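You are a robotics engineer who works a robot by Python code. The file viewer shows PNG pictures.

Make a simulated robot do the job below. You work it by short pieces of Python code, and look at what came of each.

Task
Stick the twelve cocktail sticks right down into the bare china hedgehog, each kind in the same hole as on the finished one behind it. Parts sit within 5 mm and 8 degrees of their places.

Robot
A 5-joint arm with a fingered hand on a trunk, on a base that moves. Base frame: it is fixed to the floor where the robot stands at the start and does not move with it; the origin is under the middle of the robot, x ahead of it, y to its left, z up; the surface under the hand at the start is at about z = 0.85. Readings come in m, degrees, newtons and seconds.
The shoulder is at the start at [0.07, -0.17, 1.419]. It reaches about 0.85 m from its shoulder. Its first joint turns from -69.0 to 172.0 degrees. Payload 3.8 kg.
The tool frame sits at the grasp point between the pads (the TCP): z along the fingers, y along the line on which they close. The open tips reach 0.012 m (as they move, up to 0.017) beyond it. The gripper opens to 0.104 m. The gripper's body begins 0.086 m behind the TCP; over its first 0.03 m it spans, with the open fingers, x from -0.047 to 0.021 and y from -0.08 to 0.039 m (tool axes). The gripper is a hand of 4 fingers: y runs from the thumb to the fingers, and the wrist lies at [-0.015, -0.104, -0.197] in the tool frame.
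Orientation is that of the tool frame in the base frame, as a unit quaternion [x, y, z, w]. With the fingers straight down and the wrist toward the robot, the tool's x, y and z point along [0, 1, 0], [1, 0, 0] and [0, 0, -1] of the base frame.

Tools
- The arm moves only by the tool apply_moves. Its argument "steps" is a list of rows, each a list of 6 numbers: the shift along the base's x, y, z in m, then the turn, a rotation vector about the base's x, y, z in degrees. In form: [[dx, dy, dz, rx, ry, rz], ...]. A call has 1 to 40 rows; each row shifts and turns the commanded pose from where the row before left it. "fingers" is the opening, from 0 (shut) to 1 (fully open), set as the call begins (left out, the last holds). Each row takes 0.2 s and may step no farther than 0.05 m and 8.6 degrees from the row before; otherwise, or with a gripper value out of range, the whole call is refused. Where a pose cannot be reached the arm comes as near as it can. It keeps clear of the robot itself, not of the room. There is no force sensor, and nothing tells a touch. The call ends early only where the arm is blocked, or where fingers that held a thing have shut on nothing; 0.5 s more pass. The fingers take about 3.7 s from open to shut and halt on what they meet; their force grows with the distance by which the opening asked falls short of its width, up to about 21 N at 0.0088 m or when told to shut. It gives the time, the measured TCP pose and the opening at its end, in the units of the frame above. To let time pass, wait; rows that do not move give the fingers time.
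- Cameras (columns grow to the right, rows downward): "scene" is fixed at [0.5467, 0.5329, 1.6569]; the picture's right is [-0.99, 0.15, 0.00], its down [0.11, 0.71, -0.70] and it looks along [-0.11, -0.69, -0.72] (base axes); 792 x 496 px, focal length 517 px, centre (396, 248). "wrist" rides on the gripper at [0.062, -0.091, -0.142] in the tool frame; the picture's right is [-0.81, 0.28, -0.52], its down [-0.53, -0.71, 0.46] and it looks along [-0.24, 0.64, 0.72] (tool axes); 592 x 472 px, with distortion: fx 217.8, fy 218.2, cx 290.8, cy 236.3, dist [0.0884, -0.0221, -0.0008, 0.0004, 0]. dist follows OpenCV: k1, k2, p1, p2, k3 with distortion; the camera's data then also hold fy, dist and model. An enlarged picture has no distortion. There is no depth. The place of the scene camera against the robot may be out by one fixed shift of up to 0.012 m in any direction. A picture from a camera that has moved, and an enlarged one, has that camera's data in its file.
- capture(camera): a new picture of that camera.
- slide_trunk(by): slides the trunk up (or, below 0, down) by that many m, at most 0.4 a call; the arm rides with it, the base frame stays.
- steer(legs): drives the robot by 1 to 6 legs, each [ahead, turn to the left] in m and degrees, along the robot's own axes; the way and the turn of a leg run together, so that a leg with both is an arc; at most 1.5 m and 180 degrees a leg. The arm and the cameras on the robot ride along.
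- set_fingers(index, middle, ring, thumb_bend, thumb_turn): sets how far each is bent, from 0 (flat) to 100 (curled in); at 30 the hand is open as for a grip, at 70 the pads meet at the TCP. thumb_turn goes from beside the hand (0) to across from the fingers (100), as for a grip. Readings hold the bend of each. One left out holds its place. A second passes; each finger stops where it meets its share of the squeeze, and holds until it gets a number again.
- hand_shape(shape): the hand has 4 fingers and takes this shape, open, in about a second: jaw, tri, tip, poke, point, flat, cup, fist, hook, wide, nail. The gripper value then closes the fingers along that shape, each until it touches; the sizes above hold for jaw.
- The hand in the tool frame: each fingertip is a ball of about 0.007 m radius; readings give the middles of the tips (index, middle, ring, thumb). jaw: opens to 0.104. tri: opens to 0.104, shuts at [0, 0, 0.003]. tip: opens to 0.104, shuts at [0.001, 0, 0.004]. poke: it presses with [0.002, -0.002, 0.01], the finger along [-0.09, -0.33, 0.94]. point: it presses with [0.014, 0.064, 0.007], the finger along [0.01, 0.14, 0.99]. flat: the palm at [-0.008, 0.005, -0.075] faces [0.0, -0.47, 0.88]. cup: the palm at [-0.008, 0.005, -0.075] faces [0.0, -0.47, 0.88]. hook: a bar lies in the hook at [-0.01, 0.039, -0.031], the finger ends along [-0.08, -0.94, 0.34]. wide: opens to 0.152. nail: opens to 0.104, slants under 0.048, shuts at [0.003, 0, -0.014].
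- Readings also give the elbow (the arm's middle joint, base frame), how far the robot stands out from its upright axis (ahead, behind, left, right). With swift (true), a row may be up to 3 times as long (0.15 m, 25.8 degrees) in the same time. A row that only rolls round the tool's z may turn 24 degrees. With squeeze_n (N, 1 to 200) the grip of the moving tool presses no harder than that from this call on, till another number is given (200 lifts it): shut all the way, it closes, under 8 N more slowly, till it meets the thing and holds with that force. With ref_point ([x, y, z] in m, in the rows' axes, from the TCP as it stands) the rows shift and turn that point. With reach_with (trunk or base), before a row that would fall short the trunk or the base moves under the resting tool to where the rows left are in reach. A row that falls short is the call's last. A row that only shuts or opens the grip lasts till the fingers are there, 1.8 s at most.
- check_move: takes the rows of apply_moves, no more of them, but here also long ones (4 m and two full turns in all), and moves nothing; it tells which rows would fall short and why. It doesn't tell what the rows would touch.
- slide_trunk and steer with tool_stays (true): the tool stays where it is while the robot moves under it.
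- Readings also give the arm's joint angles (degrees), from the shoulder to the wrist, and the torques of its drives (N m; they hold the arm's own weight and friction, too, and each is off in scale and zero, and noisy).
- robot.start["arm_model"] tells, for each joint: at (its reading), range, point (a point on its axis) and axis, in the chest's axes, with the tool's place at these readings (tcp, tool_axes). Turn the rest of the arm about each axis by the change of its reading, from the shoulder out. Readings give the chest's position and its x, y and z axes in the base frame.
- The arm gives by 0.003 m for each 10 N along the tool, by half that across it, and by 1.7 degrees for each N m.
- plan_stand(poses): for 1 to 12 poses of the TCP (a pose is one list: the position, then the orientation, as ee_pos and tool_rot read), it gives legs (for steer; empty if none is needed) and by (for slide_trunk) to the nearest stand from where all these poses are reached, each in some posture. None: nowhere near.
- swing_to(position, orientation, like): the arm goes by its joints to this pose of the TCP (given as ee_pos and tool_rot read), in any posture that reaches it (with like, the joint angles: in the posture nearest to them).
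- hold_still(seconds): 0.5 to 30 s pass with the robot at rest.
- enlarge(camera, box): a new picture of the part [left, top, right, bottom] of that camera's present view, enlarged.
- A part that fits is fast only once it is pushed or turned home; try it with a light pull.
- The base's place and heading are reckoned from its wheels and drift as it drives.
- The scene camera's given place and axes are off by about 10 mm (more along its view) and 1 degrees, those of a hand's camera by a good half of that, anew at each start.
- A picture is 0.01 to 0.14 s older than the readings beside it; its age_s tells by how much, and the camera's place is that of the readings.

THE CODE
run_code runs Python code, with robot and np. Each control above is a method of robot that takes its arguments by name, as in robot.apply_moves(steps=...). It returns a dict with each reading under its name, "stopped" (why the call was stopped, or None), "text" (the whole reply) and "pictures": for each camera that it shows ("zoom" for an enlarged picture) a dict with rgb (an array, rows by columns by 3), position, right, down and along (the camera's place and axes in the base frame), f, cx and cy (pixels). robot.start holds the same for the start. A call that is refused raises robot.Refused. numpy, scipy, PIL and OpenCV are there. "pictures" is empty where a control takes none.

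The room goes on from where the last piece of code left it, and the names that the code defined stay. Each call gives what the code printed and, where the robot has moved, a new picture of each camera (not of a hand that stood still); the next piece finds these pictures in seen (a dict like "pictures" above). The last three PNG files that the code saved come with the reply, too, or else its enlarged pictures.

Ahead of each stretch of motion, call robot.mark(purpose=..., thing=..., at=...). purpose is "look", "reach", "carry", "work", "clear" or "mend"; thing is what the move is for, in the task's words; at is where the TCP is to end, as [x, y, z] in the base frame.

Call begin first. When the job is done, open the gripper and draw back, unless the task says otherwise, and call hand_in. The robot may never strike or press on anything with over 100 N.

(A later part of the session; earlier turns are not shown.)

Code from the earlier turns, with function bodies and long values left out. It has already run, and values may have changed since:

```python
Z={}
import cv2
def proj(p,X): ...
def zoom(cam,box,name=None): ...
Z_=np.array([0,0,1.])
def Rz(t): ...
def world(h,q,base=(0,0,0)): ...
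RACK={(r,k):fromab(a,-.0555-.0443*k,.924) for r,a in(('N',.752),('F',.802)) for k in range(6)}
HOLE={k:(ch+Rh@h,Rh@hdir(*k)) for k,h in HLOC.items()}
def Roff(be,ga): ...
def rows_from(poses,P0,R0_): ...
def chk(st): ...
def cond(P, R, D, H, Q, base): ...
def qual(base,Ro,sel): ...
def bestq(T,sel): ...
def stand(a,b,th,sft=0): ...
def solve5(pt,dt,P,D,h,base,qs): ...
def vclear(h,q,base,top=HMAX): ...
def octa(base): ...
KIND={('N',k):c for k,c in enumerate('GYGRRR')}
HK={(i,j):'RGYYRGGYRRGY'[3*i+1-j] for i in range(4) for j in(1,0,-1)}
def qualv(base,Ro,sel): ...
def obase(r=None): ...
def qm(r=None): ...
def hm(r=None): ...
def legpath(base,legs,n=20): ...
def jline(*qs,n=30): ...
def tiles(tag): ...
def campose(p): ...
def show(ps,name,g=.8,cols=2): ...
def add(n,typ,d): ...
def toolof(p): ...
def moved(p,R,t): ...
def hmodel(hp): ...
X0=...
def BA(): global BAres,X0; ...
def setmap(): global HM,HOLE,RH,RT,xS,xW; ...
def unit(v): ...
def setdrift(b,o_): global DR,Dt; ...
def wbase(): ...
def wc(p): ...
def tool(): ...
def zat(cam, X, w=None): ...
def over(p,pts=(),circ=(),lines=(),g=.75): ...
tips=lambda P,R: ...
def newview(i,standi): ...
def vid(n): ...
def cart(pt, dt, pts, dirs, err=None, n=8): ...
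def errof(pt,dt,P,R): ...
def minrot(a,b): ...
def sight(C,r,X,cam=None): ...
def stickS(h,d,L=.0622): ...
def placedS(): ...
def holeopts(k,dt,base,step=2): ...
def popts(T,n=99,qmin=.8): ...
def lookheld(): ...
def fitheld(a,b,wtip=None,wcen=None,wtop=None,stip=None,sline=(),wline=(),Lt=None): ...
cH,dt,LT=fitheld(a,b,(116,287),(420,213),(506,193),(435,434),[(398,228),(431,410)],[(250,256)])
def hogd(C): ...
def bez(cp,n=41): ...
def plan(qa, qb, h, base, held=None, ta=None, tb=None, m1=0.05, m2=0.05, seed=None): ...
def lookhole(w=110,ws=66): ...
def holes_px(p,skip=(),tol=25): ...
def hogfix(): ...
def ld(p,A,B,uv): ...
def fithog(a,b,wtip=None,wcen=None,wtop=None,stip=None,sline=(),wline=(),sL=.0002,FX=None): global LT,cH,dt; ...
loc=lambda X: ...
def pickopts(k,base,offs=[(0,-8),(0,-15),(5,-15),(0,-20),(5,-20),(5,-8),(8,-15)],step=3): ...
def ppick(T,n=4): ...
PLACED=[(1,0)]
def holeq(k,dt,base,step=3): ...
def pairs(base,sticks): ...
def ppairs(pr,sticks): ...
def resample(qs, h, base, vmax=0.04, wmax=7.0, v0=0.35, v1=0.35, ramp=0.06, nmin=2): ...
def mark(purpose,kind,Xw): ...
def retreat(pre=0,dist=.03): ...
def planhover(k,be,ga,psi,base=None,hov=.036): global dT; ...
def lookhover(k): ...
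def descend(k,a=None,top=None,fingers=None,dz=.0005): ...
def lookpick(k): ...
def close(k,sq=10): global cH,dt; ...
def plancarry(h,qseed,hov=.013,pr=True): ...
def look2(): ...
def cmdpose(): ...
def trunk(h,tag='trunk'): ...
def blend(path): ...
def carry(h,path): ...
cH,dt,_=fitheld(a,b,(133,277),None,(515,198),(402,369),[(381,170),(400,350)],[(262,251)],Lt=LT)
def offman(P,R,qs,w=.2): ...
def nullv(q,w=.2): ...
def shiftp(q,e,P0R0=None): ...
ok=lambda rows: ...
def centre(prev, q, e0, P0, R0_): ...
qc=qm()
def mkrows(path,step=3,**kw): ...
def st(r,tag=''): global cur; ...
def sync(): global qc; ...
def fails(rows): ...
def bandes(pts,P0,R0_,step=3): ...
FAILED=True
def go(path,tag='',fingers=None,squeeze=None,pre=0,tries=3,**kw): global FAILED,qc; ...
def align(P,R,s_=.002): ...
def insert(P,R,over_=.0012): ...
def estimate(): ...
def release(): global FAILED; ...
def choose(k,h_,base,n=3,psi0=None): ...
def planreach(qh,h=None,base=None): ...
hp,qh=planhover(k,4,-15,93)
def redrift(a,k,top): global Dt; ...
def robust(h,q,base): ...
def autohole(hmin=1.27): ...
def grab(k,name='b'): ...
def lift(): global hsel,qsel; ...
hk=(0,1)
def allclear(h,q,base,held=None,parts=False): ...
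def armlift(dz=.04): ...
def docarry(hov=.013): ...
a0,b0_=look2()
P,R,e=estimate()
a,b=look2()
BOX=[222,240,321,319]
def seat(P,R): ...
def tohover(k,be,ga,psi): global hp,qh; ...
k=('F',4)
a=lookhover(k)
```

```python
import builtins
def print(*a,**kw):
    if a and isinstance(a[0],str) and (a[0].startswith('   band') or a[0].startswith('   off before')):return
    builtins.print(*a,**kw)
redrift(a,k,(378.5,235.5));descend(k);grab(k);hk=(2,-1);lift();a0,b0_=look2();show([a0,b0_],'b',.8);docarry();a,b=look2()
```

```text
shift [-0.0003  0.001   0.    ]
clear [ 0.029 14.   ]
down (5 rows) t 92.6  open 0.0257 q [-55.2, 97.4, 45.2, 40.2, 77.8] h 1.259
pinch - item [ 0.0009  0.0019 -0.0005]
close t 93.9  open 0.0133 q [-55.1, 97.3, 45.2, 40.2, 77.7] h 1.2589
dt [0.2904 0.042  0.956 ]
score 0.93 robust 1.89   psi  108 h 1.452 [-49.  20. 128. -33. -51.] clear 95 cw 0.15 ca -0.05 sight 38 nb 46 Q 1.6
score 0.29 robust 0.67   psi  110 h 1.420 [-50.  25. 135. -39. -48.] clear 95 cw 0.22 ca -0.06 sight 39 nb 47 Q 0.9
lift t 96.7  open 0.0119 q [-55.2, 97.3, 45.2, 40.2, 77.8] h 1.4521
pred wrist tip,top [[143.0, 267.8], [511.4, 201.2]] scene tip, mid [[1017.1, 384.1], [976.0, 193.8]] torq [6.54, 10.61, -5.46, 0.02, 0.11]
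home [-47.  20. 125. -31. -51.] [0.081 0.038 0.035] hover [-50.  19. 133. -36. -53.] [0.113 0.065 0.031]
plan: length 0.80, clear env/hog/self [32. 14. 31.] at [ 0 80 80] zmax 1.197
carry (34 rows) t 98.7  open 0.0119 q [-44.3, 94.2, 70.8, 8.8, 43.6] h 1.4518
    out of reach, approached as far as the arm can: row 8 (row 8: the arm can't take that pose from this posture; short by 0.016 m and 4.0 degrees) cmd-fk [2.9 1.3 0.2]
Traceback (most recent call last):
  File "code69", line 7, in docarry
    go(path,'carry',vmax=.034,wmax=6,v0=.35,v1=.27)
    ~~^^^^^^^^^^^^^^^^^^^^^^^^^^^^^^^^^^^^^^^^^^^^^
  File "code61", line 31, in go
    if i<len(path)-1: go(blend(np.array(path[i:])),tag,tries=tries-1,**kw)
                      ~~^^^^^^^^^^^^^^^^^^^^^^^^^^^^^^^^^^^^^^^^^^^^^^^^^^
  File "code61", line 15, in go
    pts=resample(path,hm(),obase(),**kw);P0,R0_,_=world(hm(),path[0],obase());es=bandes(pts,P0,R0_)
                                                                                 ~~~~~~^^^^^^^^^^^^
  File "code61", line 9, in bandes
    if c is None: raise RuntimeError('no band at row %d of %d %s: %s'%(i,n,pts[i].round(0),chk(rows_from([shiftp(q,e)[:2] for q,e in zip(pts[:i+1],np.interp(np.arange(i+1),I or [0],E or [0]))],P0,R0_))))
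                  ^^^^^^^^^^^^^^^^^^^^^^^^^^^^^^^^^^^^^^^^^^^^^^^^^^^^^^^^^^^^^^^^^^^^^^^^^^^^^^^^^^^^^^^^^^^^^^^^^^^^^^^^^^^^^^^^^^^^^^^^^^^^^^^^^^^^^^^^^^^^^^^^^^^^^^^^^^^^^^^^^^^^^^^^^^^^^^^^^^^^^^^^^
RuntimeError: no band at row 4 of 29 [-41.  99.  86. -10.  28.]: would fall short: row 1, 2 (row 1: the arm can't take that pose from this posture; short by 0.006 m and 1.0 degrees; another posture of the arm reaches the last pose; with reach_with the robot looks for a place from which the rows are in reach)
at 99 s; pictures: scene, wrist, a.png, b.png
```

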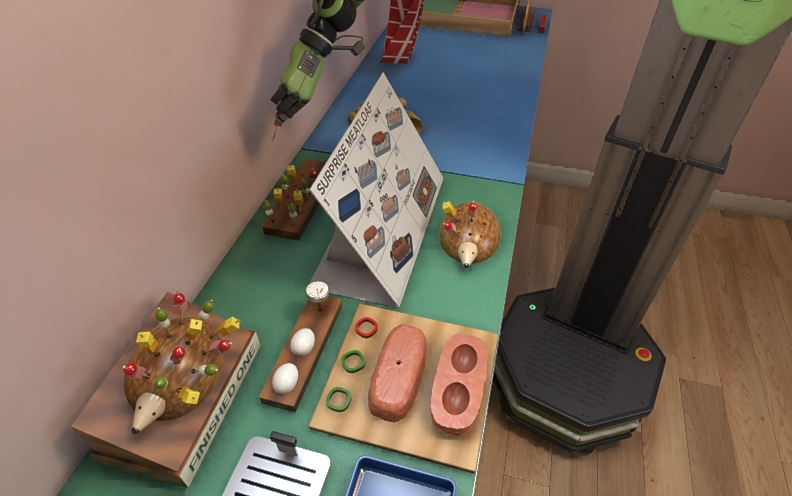

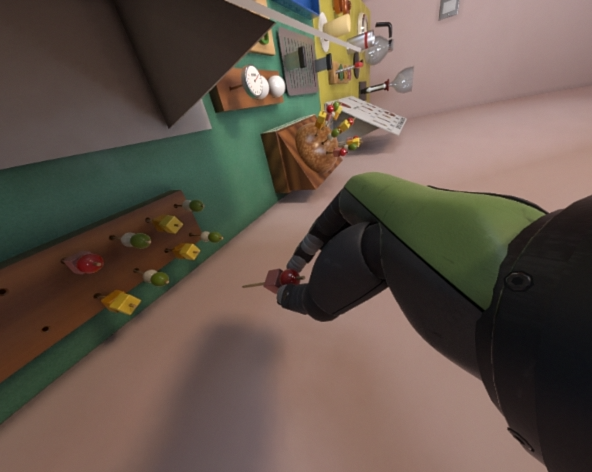

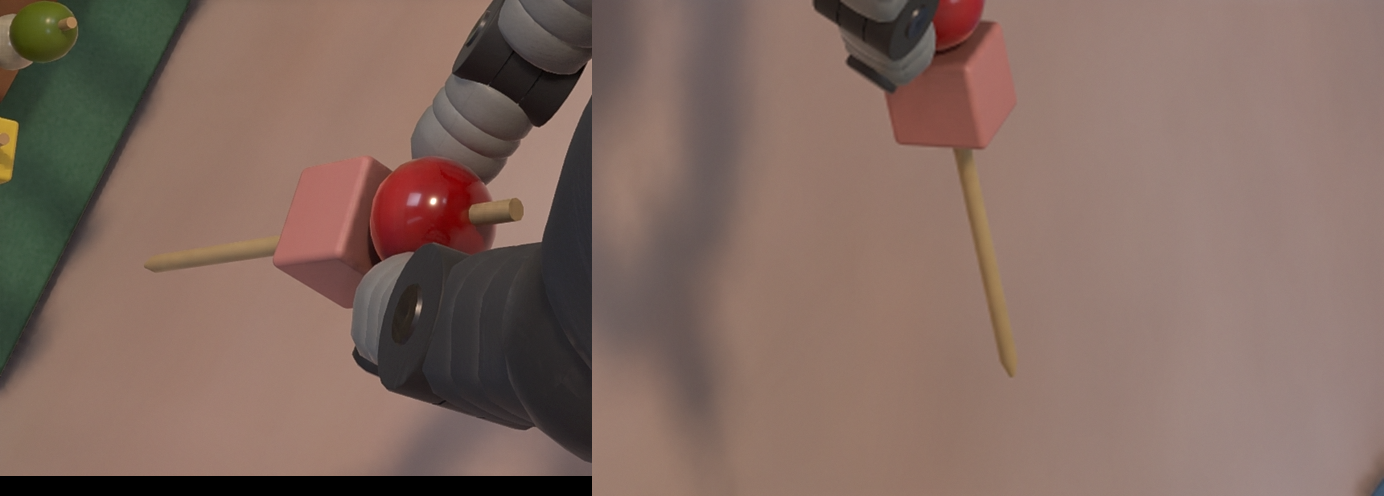

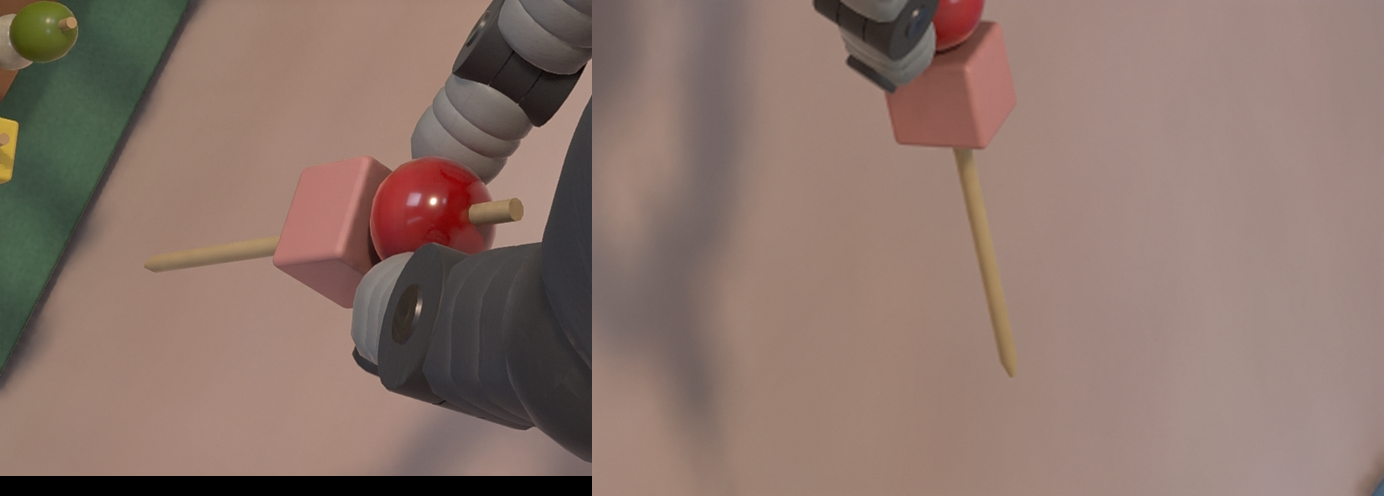

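```python
print(nullv(qm())[0])
_resample=resample
def resample(qs,h,base,**kw):
    pts=_resample(qs,h,base,**kw)
    return np.vstack([qs[0]+.12*(pts[0]-qs[0]),pts]) if FAILED else pts
def bandes(pts,P0,R0_,step=3):
    n=len(pts);idx=sorted(set([min(2,n-1)]+list(range(2,n,step))+[n-1]));I=[];E=[]
    good=[e for e in np.arange(-5,5.1,.5) if ok(rows_from([shiftp(q,e)[:2] for q in pts[:3]],P0,R0_))];assert good,'no band at the start'
    I=[0];E=[float(np.median(good))]
    for i in idx:
        if i==0:continue
        c=None
        for de in(0,-.7,.7,-1.5,1.5,-2.5,2.5):
            e0=E[-1]+de;es=np.interp(np.arange(i),I+[i],E+[e0]);c=centre([shiftp(q,e)[:2] for q,e in zip(pts[:i],es)],pts[i],e0,P0,R0_)
            if c is not None:break
        if c is None: raise RuntimeError('no band at row %d of %d %s: %s'%(i,n,pts[i].round(0),chk(rows_from([shiftp(q,e)[:2] for q,e in zip(pts[:i+1],np.interp(np.arange(i+1),I,E))],P0,R0_))))
        e1=.65*c[0]+.35*e0
        if not ok(rows_from([shiftp(q,e)[:2] for q,e in zip(pts[:i+1],np.interp(np.arange(i+1),I+[i],E+[e1]))],P0,R0_)):e1=e0
        I.append(i);E.append(e1)
    builtins.print('   band',np.round(E,1)) if n>10 else None
    return np.interp(np.arange(n),I,E)
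cH,dt,_=fitheld(a0,b0_,(144,265),(433,219),(516,209),(420,378),[(371,153),(416,360)],[(272,247)],Lt=LT)
sync();docarry();a,b=look2()
```

```text
[ 0.727   0.253  -0.6028  0.0757  0.1626  0.1093]
held c [ 0.0002 -0.001   0.0027] d [0.3007 0.0539 0.9522] L 0.0706 scene off [-4.2 -6.8] sd [0.0034 0.003  0.0001] res [-0.7 -0.5 -1.  -0.5 -0.8 -0.1 -0.   0.6  2.7  1.1 -1.6 -0.2  0.1  0.2  0.2 -0.2  1.1]
home [-47.  19. 125. -31. -53.] [0.08  0.038 0.034] hover [-50.  19. 133. -37. -54.] [0.113 0.066 0.03 ]
plan: length 0.67, clear env/hog/self [41. 14. 30.] at [13 80 80] zmax 1.195
   band [-1.8 -2.2  1.2  2.1  1.7  1.3  1.3 -0.4 -1.1 -1.2 -1.2 -0.3 -0.3]
carry (34 rows) t 105.9  open 0.013 q [-49.0, 18.6, 132.5, -37.8, -54.7] h 1.453
pred wrist tip,top [[142.7, 263.7], [513.5, 206.9]] scene tip, mid [[895.3, 355.9], [1025.4, 205.1]] torq [-6.04, 2.59, 8.74, 0.5, 0.05]
at 106 s; pictures: scene, wrist, a.png
```

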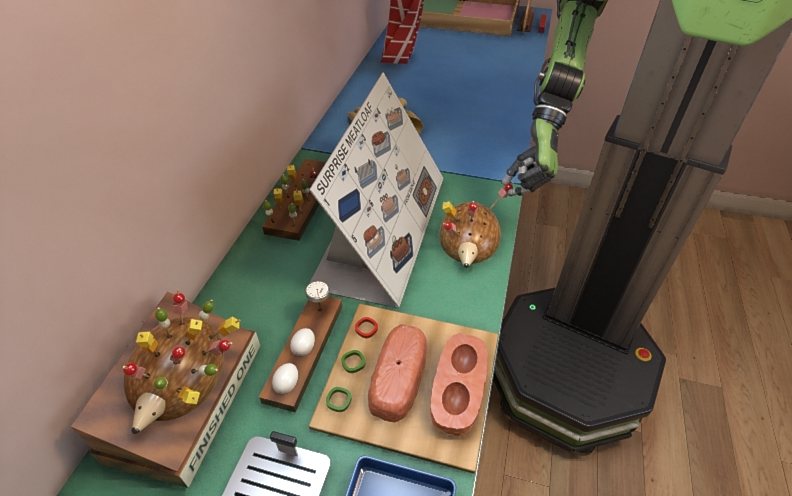

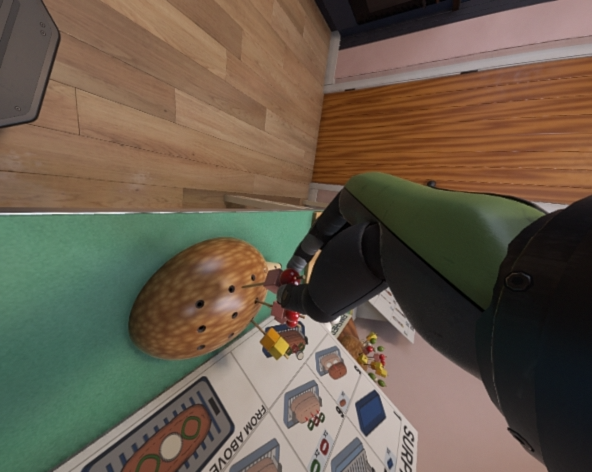

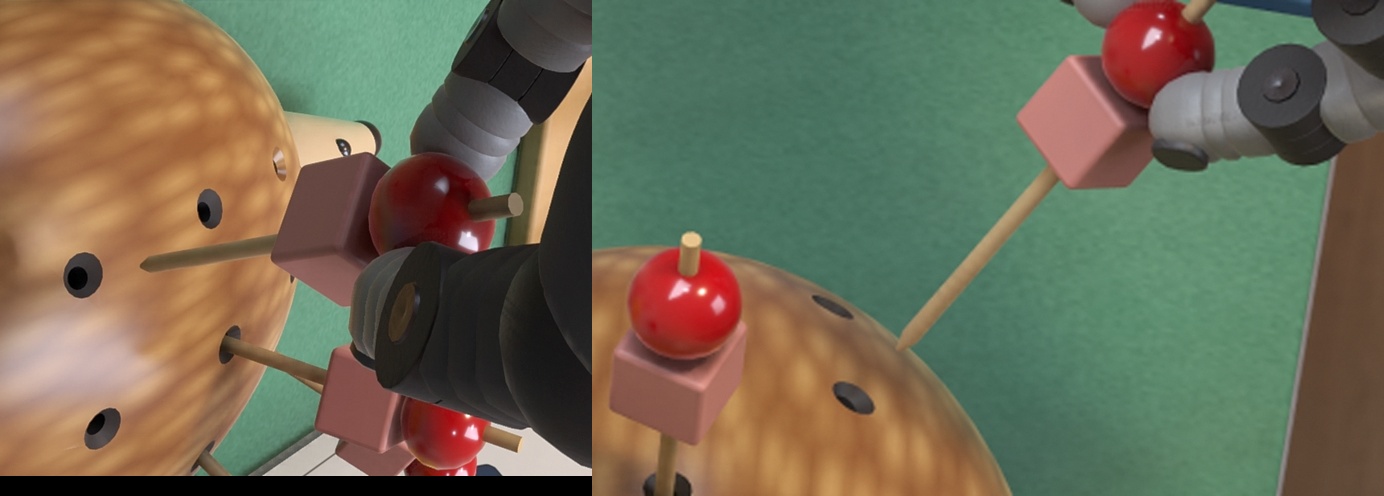

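```python
def place(P,R):
    align(P,R);P,R,e=estimate();assert e<.002,'look first';seat(P,R);release()
P,R=fithog(a,b,(139,266),(432,215),(515,204),(305,351),[(456,177),(320,334)],[(268,246)])
place(P,R);k=('N',3);tohover(k,4,-15,88);a=lookhover(k)
```

```text
hogfix 7 holes [1.3 1.9 0.9] [-0.02  0.03  0.08] res 0.8
held c [ 0.0008 -0.0015  0.0015] d [0.3025 0.045  0.9521] turned 0.5 L 0.0706 res [ 0.5 -0.4 -1.  -0.3  0.  -0.1 -0.  -0.1 -0.5  1.5  0.9 -0.5  0.3 -0.7 -0.1  0.1  1.   1.5]
tip over hole 13.2 mm, lateral [1.3 2.6 0.6] angle 0.9
align (3 rows) t 106.9  open 0.013 q [-49.4, 20.1, 129.5, -33.4, -53.2] h 1.453
hogfix 6 holes [-0.3  1.4 -0.1] [-0.03  0.02  0.17] res 0.8
est: tip over hole 0.9 mm, lateral [-0.3 -0.9 -0.1] angle 0.3
clear [0.082 0.04  0.034]
insert (7 rows) t 108.5  open 0.0131 q [-47.0, 19.9, 124.5, -30.8, -51.6] h 1.453
hogfix 5 holes [0.7 0.8 1. ] [ 0.   -0.01  0.19] res 0.9
est: tip over hole -22.8 mm, lateral [-0.3 -0.3 -0.2] angle 0.3
slid px [2 0] 0.99
open t 110.0  open 0.0265 q [-47.0, 20.0, 124.5, -30.8, -51.6] h 1.453
retreat (3 rows) t 111.0  open 0.0265 q [-49.6, 20.6, 131.1, -35.1, -51.9] h 1.453
grasp 1.266 [-53.8  99.4  51.8  47.5  60.4] hover [-54.  101.9  44.9  61.   53.4] 0.0 clear [ 0.028 14.   ] (52, 18)
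plan: length 0.70, clear env/hog/self [42. 14. 35.] at [62  0  0] zmax 1.177
Traceback (most recent call last):
  File "code73", line 15, in bandes
    e0=E[-1]+de;es=np.interp(np.arange(i),I+[i],E+[e0]);c=centre([shiftp(q,e)[:2] for q,e in zip(pts[:i],es)],pts[i],e0,P0,R0_)
                                                          ~~~~~~^^^^^^^^^^^^^^^^^^^^^^^^^^^^^^^^^^^^^^^^^^^^^^^^^^^^^^^^^^^^^^^
  File "code57", line 13, in centre
    if ok(rows_from(base_+[shiftp(q,e0+sg*m)[:2]],P0,R0_)):lo=m
       ~~^^^^^^^^^^^^^^^^^^^^^^^^^^^^^^^^^^^^^^^^^^^^^^^^^
  File "code57", line 4, in <lambda>
    ok=lambda rows:chk(rows).startswith('every')
                   ~~~^^^^^^
  File "code18", line 2, in chk
    def chk(st): return robot.check_move(steps=st)['text'].split('\n')[0]
                        ~~~~~~~~~~~~~~~~^^^^^^^^^^
Refused: the rows must be a list of 1 to 40 entries
at 111 s; pictures: scene, wrist, b.png
```

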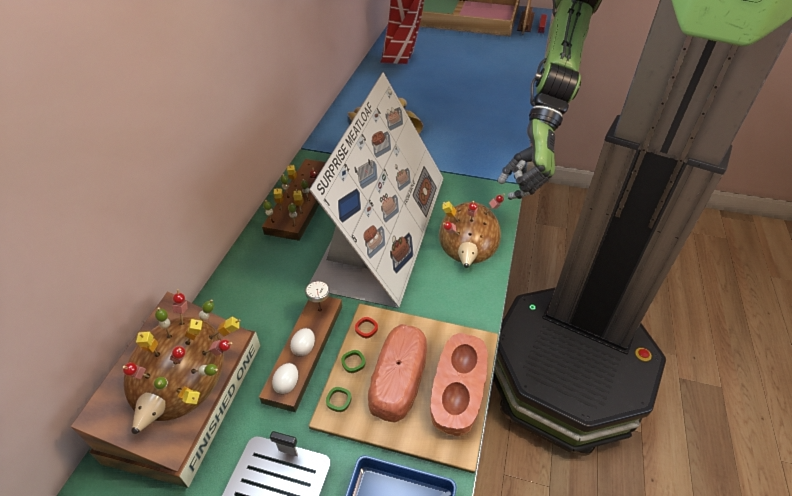

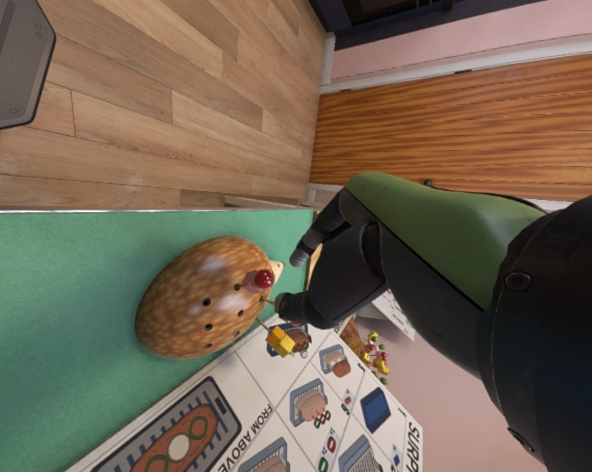

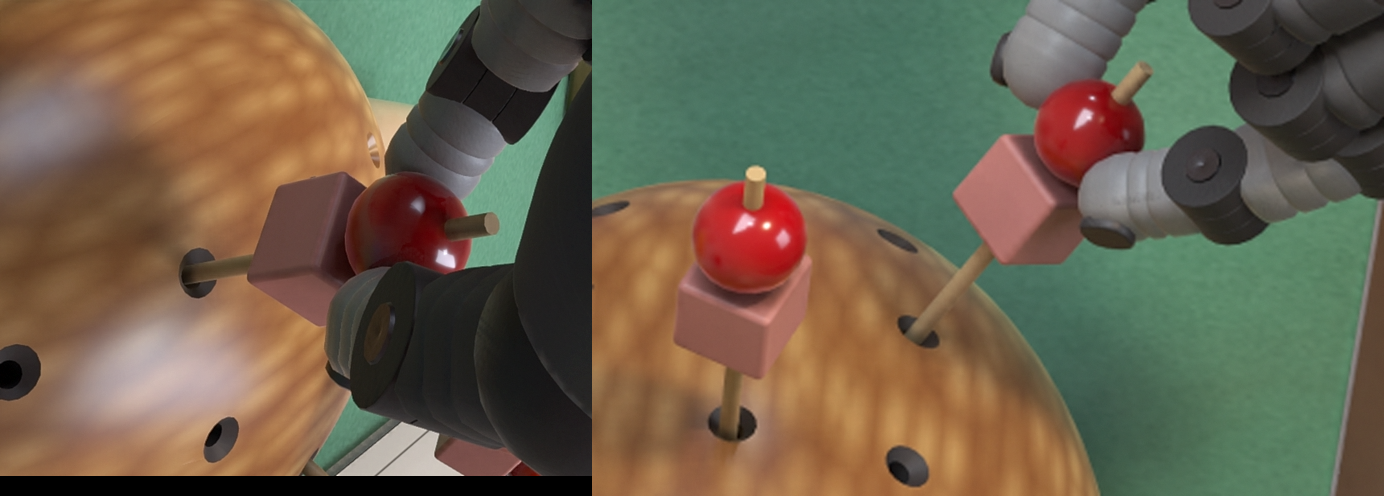

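```python
def resample(qs,h,base,**kw):
    kw=dict(kw);pts=_resample(qs,h,base,**kw)
    while len(pts)>34 and kw['wmax']<7.7:
        kw['wmax']*=1.06;kw['vmax']=min(.044,kw['vmax']*1.06);kw['ramp']=.045;pts=_resample(qs,h,base,**kw)
    assert len(pts)<=38,len(pts)
    return np.vstack([qs[0]+.12*(pts[0]-qs[0]),pts]) if FAILED else pts
tohover(k,4,-15,88);a=lookhover(k)
```

```text
grasp 1.266 [-53.8  99.4  51.8  47.5  60.4] hover [-54.  101.9  44.9  61.   53.4] 0.0 clear [ 0.028 14.   ] (52, 18)
plan: length 0.70, clear env/hog/self [42. 14. 35.] at [62  0  0] zmax 1.177
   band [-1.  -0.6 -1.1 -1.6 -0.9 -0.8 -0.5  0.4  0.1 -0.4 -0.8 -1. ]
to hover (33 rows) t 117.5  open 0.0265 q [-50.2, 104.0, 60.6, 32.3, 69.5] h 1.4529
    out of reach, approached as far as the arm can: row 30 (row 30: the arm can't take that pose from this posture; short by 0.011 m and 4.0 degrees) cmd-fk [-0.6 -0.9  2. ]
Traceback (most recent call last):
  File "code75", line 8, in <module>
    tohover(k,4,-15,88);a=lookhover(k)
    ~~~~~~~^^^^^^^^^^^^
  File "code71", line 13, in tohover
    go(path,'to hover',vmax=.036,wmax=6.3,v0=.35,v1=.4)
    ~~^^^^^^^^^^^^^^^^^^^^^^^^^^^^^^^^^^^^^^^^^^^^^^^^^
  File "code61", line 30, in go
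    if tries==0 or np.abs(path[i]-qc).max()>3:raise RuntimeError('fell short')
                                              ^^^^^^^^^^^^^^^^^^^^^^^^^^^^^^^^
RuntimeError: fell short
at 118 s; pictures: scene, wrist
```

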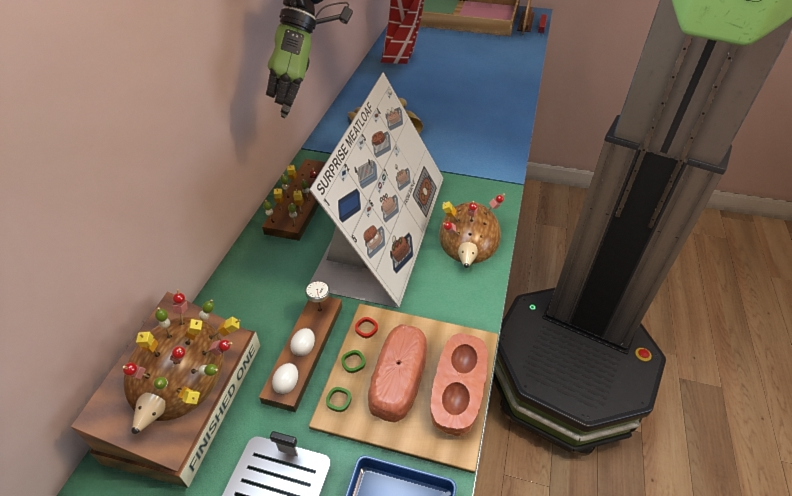

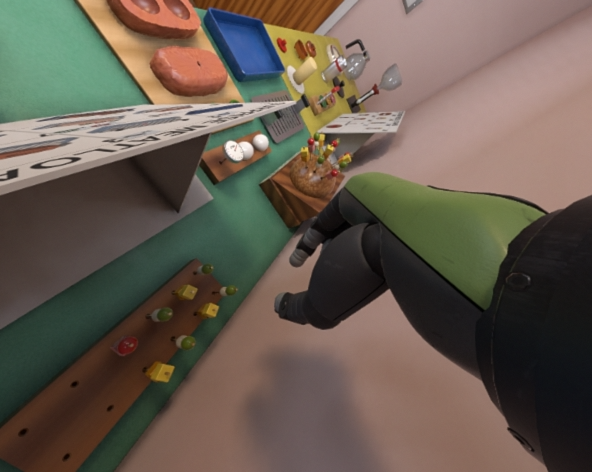

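```python
_go=go
def dense(path,m=5):
    path=np.array(path);t=np.linspace(0,len(path)-1,(len(path)-1)*m+1);return np.array([np.interp(t,np.arange(len(path)),path[:,j]) for j in range(5)]).T
def go(path,tag='',**kw): return _go(dense(path) if len(path)<100 and np.abs(np.diff(path,axis=0)).max()>1 else path,tag,**kw)
def finishhover():
    sync();path=jline(qc,qh);c=np.array([allclear(hm(),q,wbase(),None,1) for q in path]).min(0);print(c);assert c[0]>.025 and c[1]>.01
    go(path,'to hover',vmax=.03,wmax=5.5,v0=.5,v1=.45);trunk(hp)
finishhover();a=lookhover(k)
```

```text
[0.0508 0.1835 0.1688]
to hover (8 rows) t 119.7  open 0.0265 q [-53.7, 101.6, 44.9, 61.1, 53.4] h 1.4529
trunk t 122.4  open 0.0265 q [-54.0, 101.8, 45.0, 61.1, 53.3] h 1.2678
pinch - item [-0.      0.0006  0.0371]
pred top [[376.9 220.2]] holes {('N', 2): [335.6, 186.7], ('N', 3): [193.5, 273.0], ('N', 4): [7.1, 386.3], ('F', 2): [415.6, 369.1], ('F', 3): [285.6, 478.9], ('F', 4): [115.4, 622.7]}
at 122 s; pictures: scene, wrist, a.png
```

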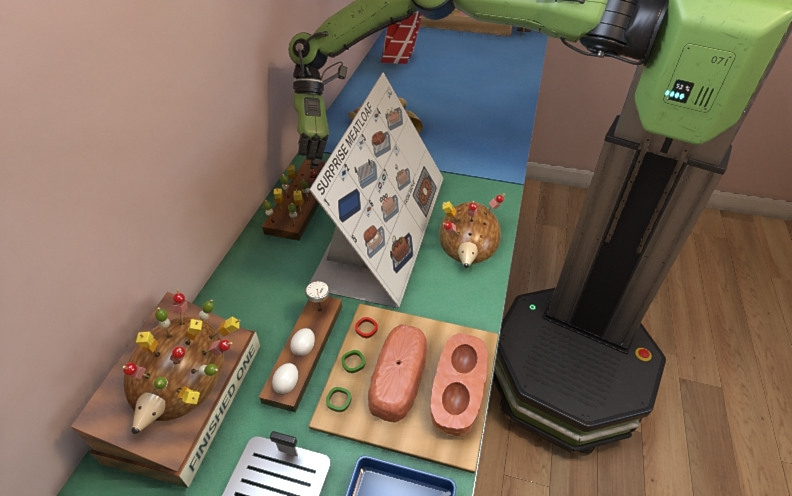

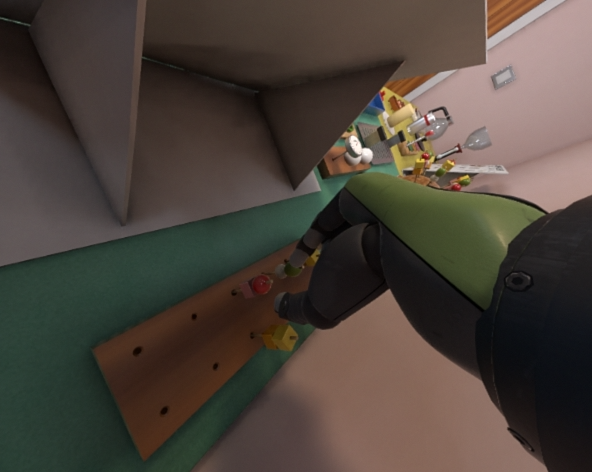

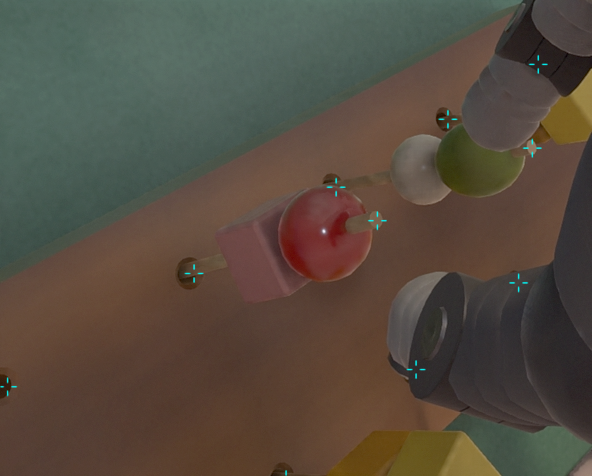

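```python
def quiet_look():
    P,R=tool();return zat('wrist',P+R@(cH+.03*dt),99),zat('scene',P+R@(cH+.045*dt),60)
redrift(a,k,(375,219));descend(k);grab(k);hk=(3,1);lift();a0,b0_=quiet_look();docarry();a,b=look2()
```

```text
shift [0.0005 0.0001 0.    ]
clear [ 0.03 14.  ]
down (5 rows) t 123.7  open 0.0265 q [-53.8, 99.1, 52.0, 47.4, 60.0] h 1.2677
pinch - item [-0.0002 -0.001   0.0007]
close t 125.2  open 0.0135 q [-53.8, 99.1, 51.9, 47.4, 59.9] h 1.2677
dt [0.235  0.0331 0.9714]
score 0.86 robust 0.96   psi   78 h 1.446 [-52.  61.  91.  31.  52.] clear 41 cw 0.76 ca -0.63 sight 40 nb 44 Q 1.1
score 0.78 robust 0.88   psi   80 h 1.443 [-52.  62.  90.  33.  51.] clear 38 cw 0.73 ca -0.61 sight 40 nb 45 Q 1.1
score 0.70 robust 0.79   psi   82 h 1.440 [-53.  63.  90.  35.  49.] clear 36 cw 0.71 ca -0.59 sight 40 nb 45 Q 1.1
lift t 127.8  open 0.0136 q [-53.8, 99.1, 51.8, 47.7, 59.9] h 1.4435
home [-52.  59.  95.  21.  59.] [0.053 0.037 0.135] hover [-53.  65.  87.  43.  44.] [0.026 0.064 0.147]
plan: length 0.82, clear env/hog/self [ 25.  12. 147.] at [78 80 80] zmax 1.239
   band [ 0.   0.1 -0.   0.3 -0.1 -0.2  1.   1.   1.3  0.9  0.7  1.1]
carry (31 rows) t 134.4  open 0.0133 q [-53.1, 65.1, 86.8, 43.0, 44.4] h 1.4435
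pred wrist tip,top [[151.9, 275.3], [500.8, 189.0]] scene tip, mid [[1040.4, 385.8], [967.8, 193.6]] torq [-0.89, 7.77, 2.77, 0.54, 0.15]
at 134 s; pictures: scene, wrist, b.png, a.png
```

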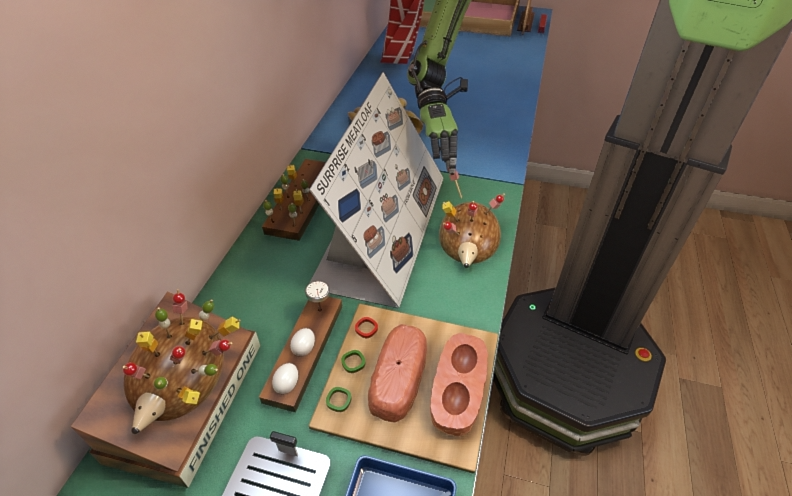

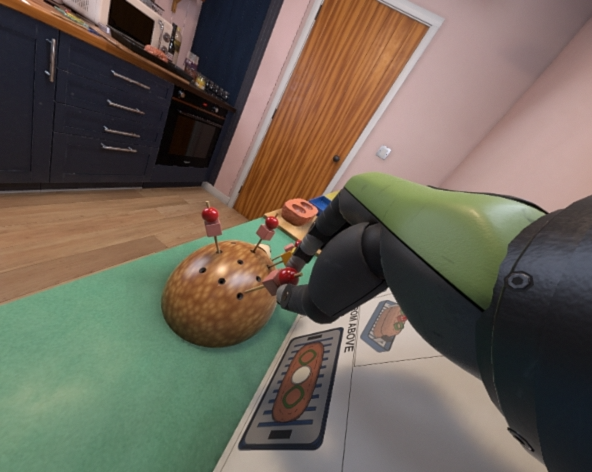

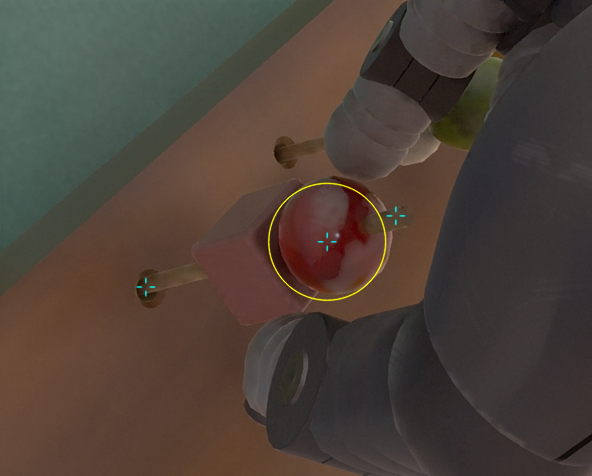

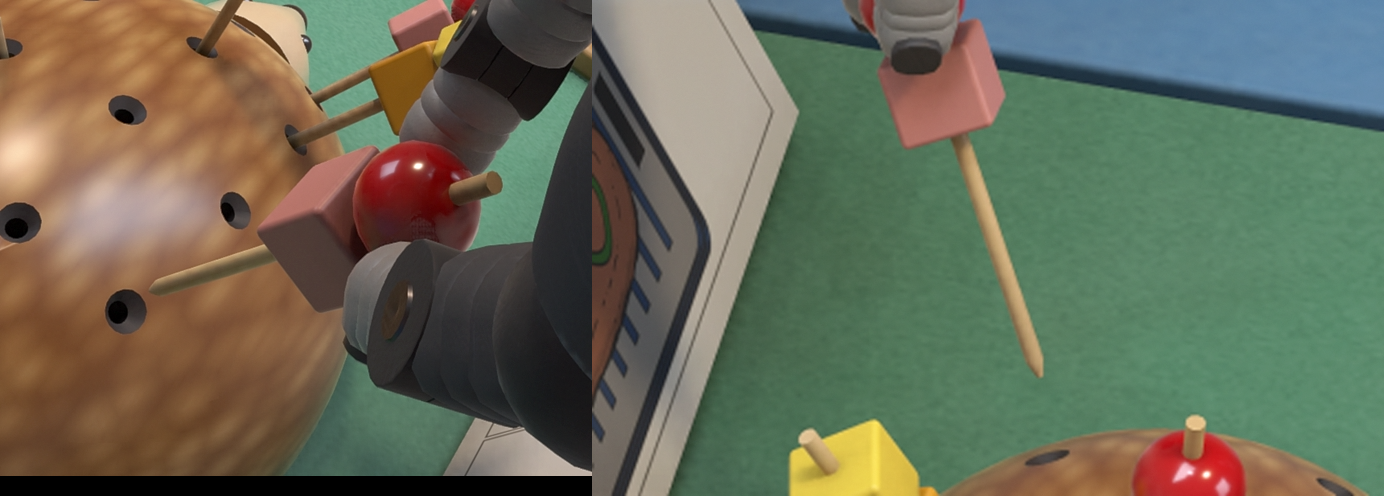

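```python
P,R=fithog(a,b,(149,290),(417,202),(495,182),(449,378),[(368,140),(442,358)],[(266,254)])
place(P,R);k=('F',3);tohover(k,4,-20,72);a=lookhover(k)
```

```text
hogfix 5 holes [-0.8  1.5  0.1] [ 0.02 -0.07  0.06] res 0.8
held c [ 0.0026 -0.0017  0.0007] d [0.2069 0.0052 0.9784] turned 2.3 L 0.0705 res [ 1.4 -1.  -1.5 -0.4 -0.3 -0.3  0.1 -0.4  0.1  1.8  1.  -0.5 -0.2 -0.1  0.3  0.2  0.2  0.7]
tip over hole 13.4 mm, lateral [-3.6 -0.3  1.2] angle 2.2
align (5 rows) t 135.9  open 0.0133 q [-51.6, 62.3, 87.5, 37.3, 52.5] h 1.4435
hogfix 4 holes [-1.4  0.5 -0.2] [ 0.03 -0.04  0.04] res 0.6
est: tip over hole 2.6 mm, lateral [ 0.2 -0.2 -0.2] angle 0.0
clear [0.028 0.035 0.132]
insert (8 rows) t 137.9  open 0.0134 q [-51.0, 57.9, 93.6, 20.3, 62.9] h 1.4455
hogfix 5 holes [-1.6  1.6 -0.1] [-0.   -0.04 -0.01] res 0.6
est: tip over hole -23.1 mm, lateral [ 1.1 -0.3 -0.6] angle 0.3
slid px [0 4] 0.81
open t 139.4  open 0.0253 q [-51.0, 57.7, 93.6, 20.3, 62.6] h 1.445
retreat (6 rows) t 141.0  open 0.0253 q [-51.7, 62.5, 86.7, 39.1, 51.6] h 1.445
grasp 1.244 [-53.1 100.5  49.1  37.2  71.4] hover [-51.7 101.7  42.1  50.8  64.2] 0.0 clear [ 0.025 14.   ] (39, 20)
plan: length 0.54, clear env/hog/self [ 27.  14. 142.] at [3 0 0] zmax 1.192
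   band [ 1.2  0.4 -0.  -0.5 -0.1 -0.2 -0.5  0.  -0.1]
to hover (23 rows) t 146.0  open 0.0253 q [-51.5, 101.7, 41.4, 51.6, 64.1] h 1.4427
trunk t 148.8  open 0.0253 q [-51.6, 101.8, 41.7, 51.2, 64.1] h 1.2467
pinch - item [0.0007 0.0006 0.042 ]
pred top [[384.9 231. ]] holes {('N', 2): [176.9, -45.4], ('N', 3): [30.7, 65.6], ('N', 4): [-163.4, 212.8], ('F', 2): [296.0, 124.9], ('F', 3): [175.0, 250.9], ('F', 4): [17.5, 414.8]}
at 149 s; pictures: scene, wrist, b.png, a.png
```

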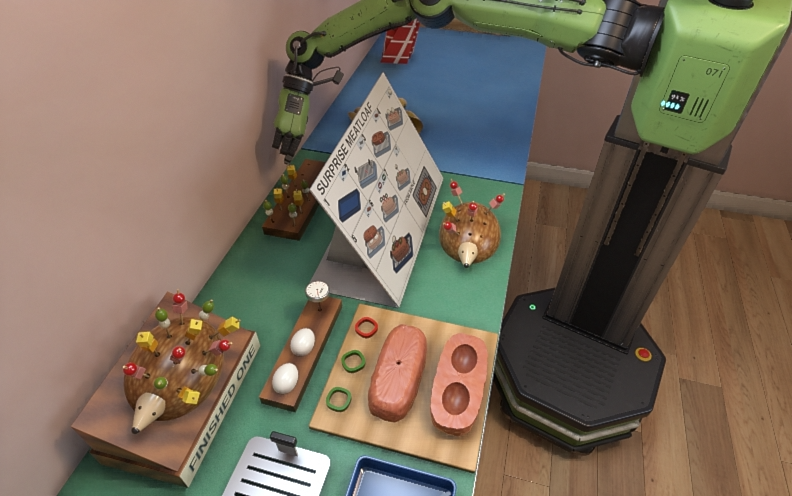

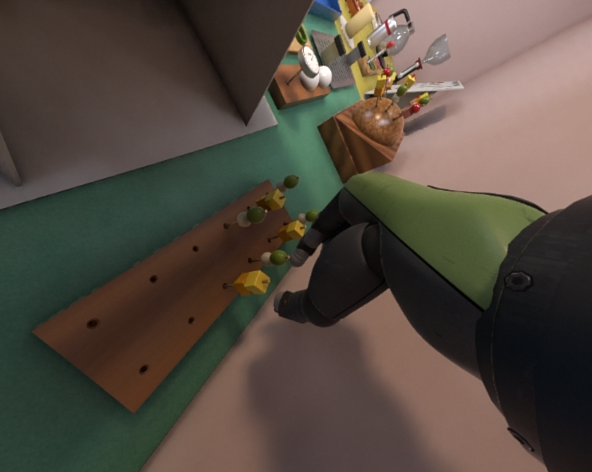

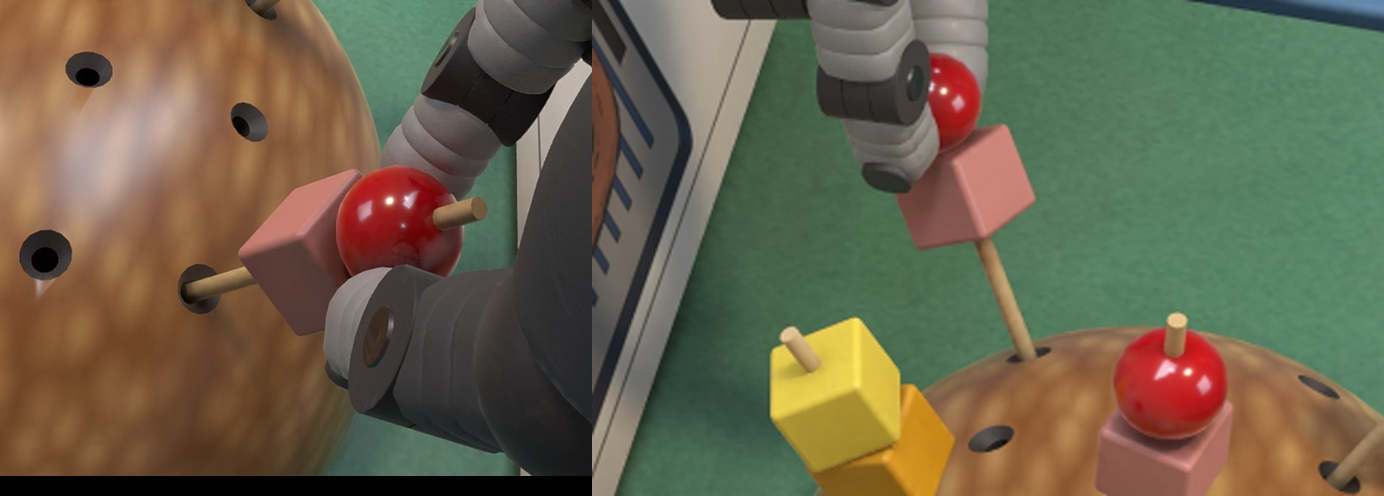

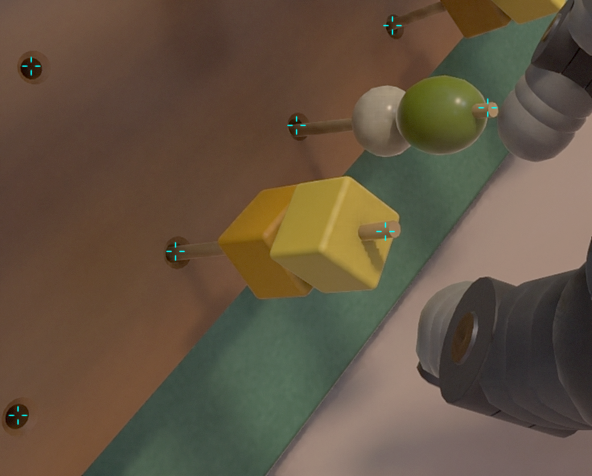

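```python
Dt0=Dt.copy();redrift(a,k,(392,229.5));descend(k);grab(k);Dt=(Dt+Dt0)/2;hk=(3,-1);lift();a0,b0_=quiet_look();docarry();a,b=look2()
```

```text
shift [-0.0015 -0.001   0.    ]
clear [ 0.024 14.   ]
down (5 rows) t 150.2  open 0.0253 q [-54.0, 101.0, 49.8, 34.9, 74.1] h 1.2467
pinch - item [0.0007 0.0002 0.0009]
close t 151.6  open 0.012 q [-53.9, 101.0, 49.7, 34.9, 74.0] h 1.2466
dt [0.3778 0.0235 0.9256]
score 0.68 robust 1.08   psi  118 h 1.472 [-56.  27. 110.   9. -55.] clear 87 cw 0.40 ca -0.22 sight 46 nb 11 Q 1.0
score 0.58 robust 0.87   psi  120 h 1.465 [-57.  29. 111.   7. -55.] clear 86 cw 0.45 ca -0.25 sight 47 nb 11 Q 0.9
score 0.38 robust 0.68   psi  122 h 1.459 [-58.  31. 113.   6. -56.] clear 86 cw 0.49 ca -0.28 sight 47 nb 12 Q 0.8
lift t 154.7  open 0.012 q [-53.9, 100.9, 49.7, 35.1, 73.9] h 1.4709
home [-54.  25. 106.  11. -54.] [0.074 0.009 0.046] hover [-60.  30. 115.   6. -57.] [0.103 0.03  0.058]
plan: length 0.74, clear env/hog/self [39. 12. 58.] at [ 0 80 80] zmax 1.151
   band [ 0.   0.   0.  -0.2  0.1  1.1  1.1  1.   1.1  0.6  0.2  0.3]
carry (31 rows) t 158.2  open 0.012 q [-61.8, 62.3, 56.4, 73.1, 0.7] h 1.4714
    out of reach, approached as far as the arm can: row 15 (row 15: the arm can't take that pose from this posture; short by 0.011 m and 2.0 degrees) cmd-fk [-0.8 -0.2  3.6]
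   band [1.8 1.7 1.6 1.9 2.3 2.4 2.2]
carry (18 rows) t 162.3  open 0.0118 q [-60.4, 31.1, 115.3, 5.2, -56.8] h 1.4719
pred wrist tip,top [[126.7, 260.1], [531.5, 211.6]] scene tip, mid [[902.8, 372.2], [1022.2, 198.5]] torq [-9.09, 4.38, 6.61, 0.7, 0.17]
at 162 s; pictures: scene, wrist, b.png, a.png
```

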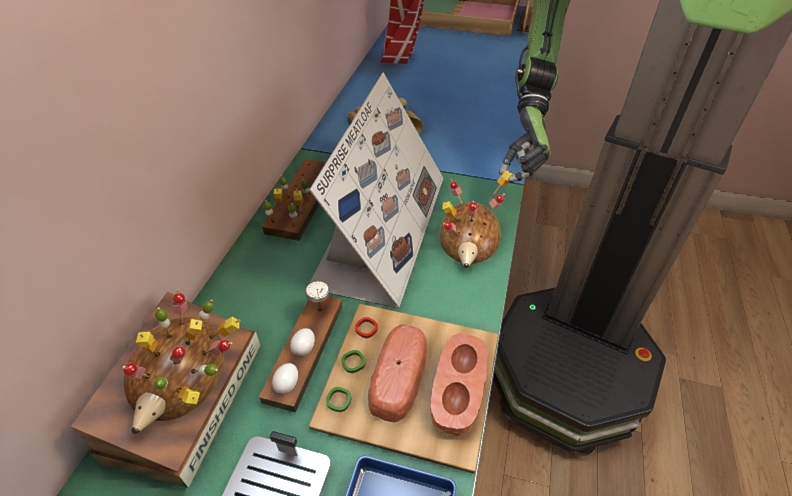

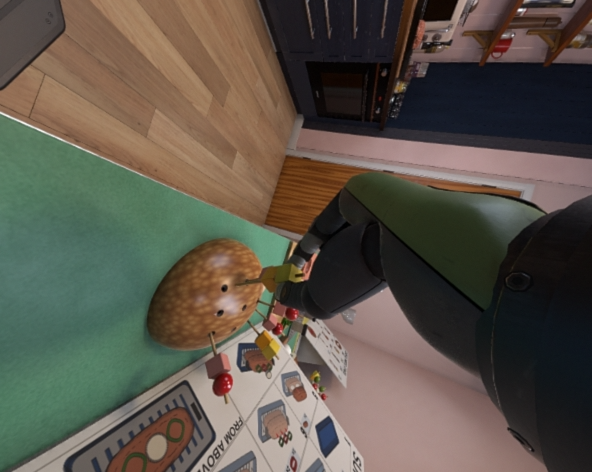

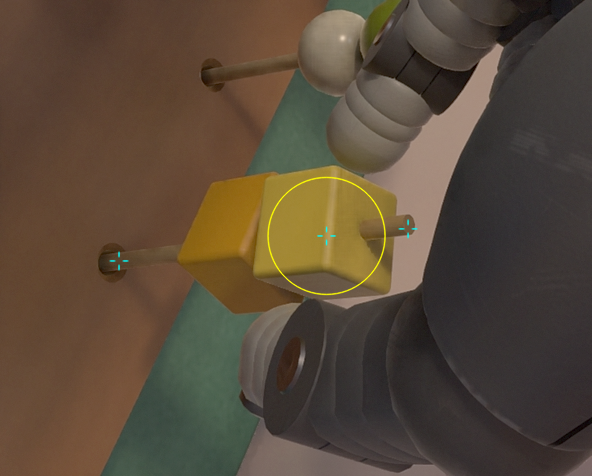

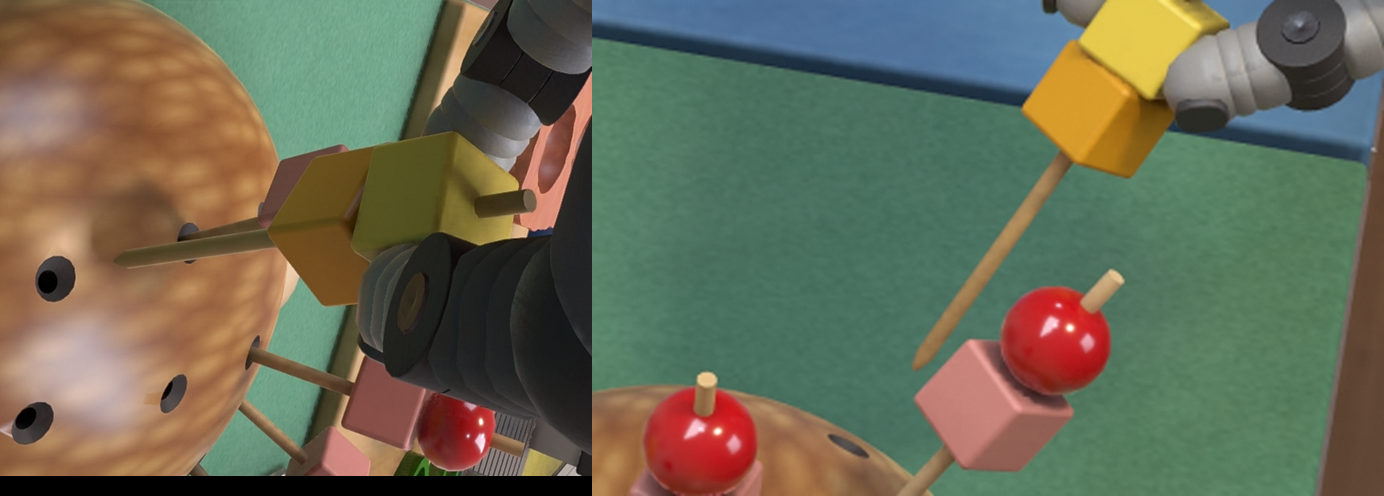

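```python
from scipy.ndimage import map_coordinates
from scipy.optimize import minimize
def mouth(k_,rm):
    h,d=HOLE[k_];Rg=Rz(X0['hog'][3]);L=Rg.T@(h-[X0['hog'][0],X0['hog'][1],.8505]);n=Rg@unit(L/np.array([.066,.096,.06])**2)
    u=unit(np.cross(n,[0,1,0]));v=np.cross(n,u);t=np.linspace(0,2*np.pi,40,endpoint=False)[:,None];return h+rm*(np.cos(t)*u+np.sin(t)*v),n
def holes_px2(p,rng=14,rm=.0039):
    im=cv2.GaussianBlur(p['rgb'].astype(np.float32),(0,0),.8);r_,g_,b_=im[...,0],im[...,1],im[...,2]
    dark=np.clip((.33-(r_-b_)/(r_+8))/.2+.3,0,1)*np.clip((150-r_)/25,0,1)*(abs(g_-r_)<22);out={}
    for k_ in HOLE:
        if k_==(0,-1):continue
        M,n=mouth(k_,rm)
        if n@unit(p['position']-HOLE[k_][0])<.35:continue
        uv=proj(p,M);c=proj(p,HOLE[k_][0])[0]
        if c.min()<20 or c[0]>dark.shape[1]-20 or c[1]>dark.shape[0]-20:continue
        tg=np.roll(uv,-1,0)-np.roll(uv,1,0);nn=np.c_[tg[:,1],-tg[:,0]];nn/=np.linalg.norm(nn,axis=1)[:,None];nn*=np.sign(np.sum(nn*(uv-c),1))[:,None]
        sm=lambda X:map_coordinates(dark,[X[...,1],X[...,0]],order=1);sc=lambda D:(sm(uv-1.5*nn+D[...,None,:])-sm(uv+1.5*nn+D[...,None,:])).mean(-1)
        G=np.stack(np.meshgrid(np.arange(-rng,rng+.1,.5),np.arange(-rng,rng+.1,.5)),-1).reshape(-1,2);v=sc(G);i=v.argmax()
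        if v[i]>.42:
            w=np.clip(v-.85*v[i],0,None)*(np.linalg.norm(G-G[i],axis=1)<3);out[k_]=c+(G*w[:,None]).sum(0)/w.sum()
    return out
a2=zat('wrist',X0['hog'][:3],160);h1=holes_px(a2,PLACED);h2=holes_px2(a2)
for k_ in HOLE:print(k_,*[(x[k_]-proj(a2,HOLE[k_][0])[0]).round(1) if k_ in x else '-' for x in(h1,h2)])
for n in('v5h','v3h'):
    p=wc(Z[n]);h1=holes_px(p);h2=holes_px2(p);print(n,np.array([h2[k_]-h1[k_] for k_ in h1 if k_ in h2]).round(1).tolist())
show([over(a2,[x[0] for x in HOLE.values()])],'b')
```

```text
(0, 1) - -
(0, 0) - -
(0, -1) - -
(1, 1) - -
(1, 0) - -
(1, -1) - -
(2, 1) - -
(2, 0) [-5.5  5.2] [-5.5  6. ]
(2, -1) - -
(3, 1) - -
(3, 0) [-6.6  5.9] [-6.5  5.5]
(3, -1) [-6.7  5.1] [-6.9  4.8]
v5h [[-0.8, 1.6], [0.4, -0.1], [-0.3, -0.1], [-0.6, 1.8], [0.1, 2.1], [2.2, 0.6], [1.5, 1.2], [0.8, -2.0], [-0.4, -1.4], [-0.5, -1.5]]
v3h [[-2.4, -1.0], [-1.1, 0.2], [-0.9, 0.4], [0.2, 0.2], [-0.4, 1.1], [-0.2, 0.0], [0.0, 0.6], [0.0, 0.3], [-0.1, -0.4]]
at 162 s; pictures: b.png
```

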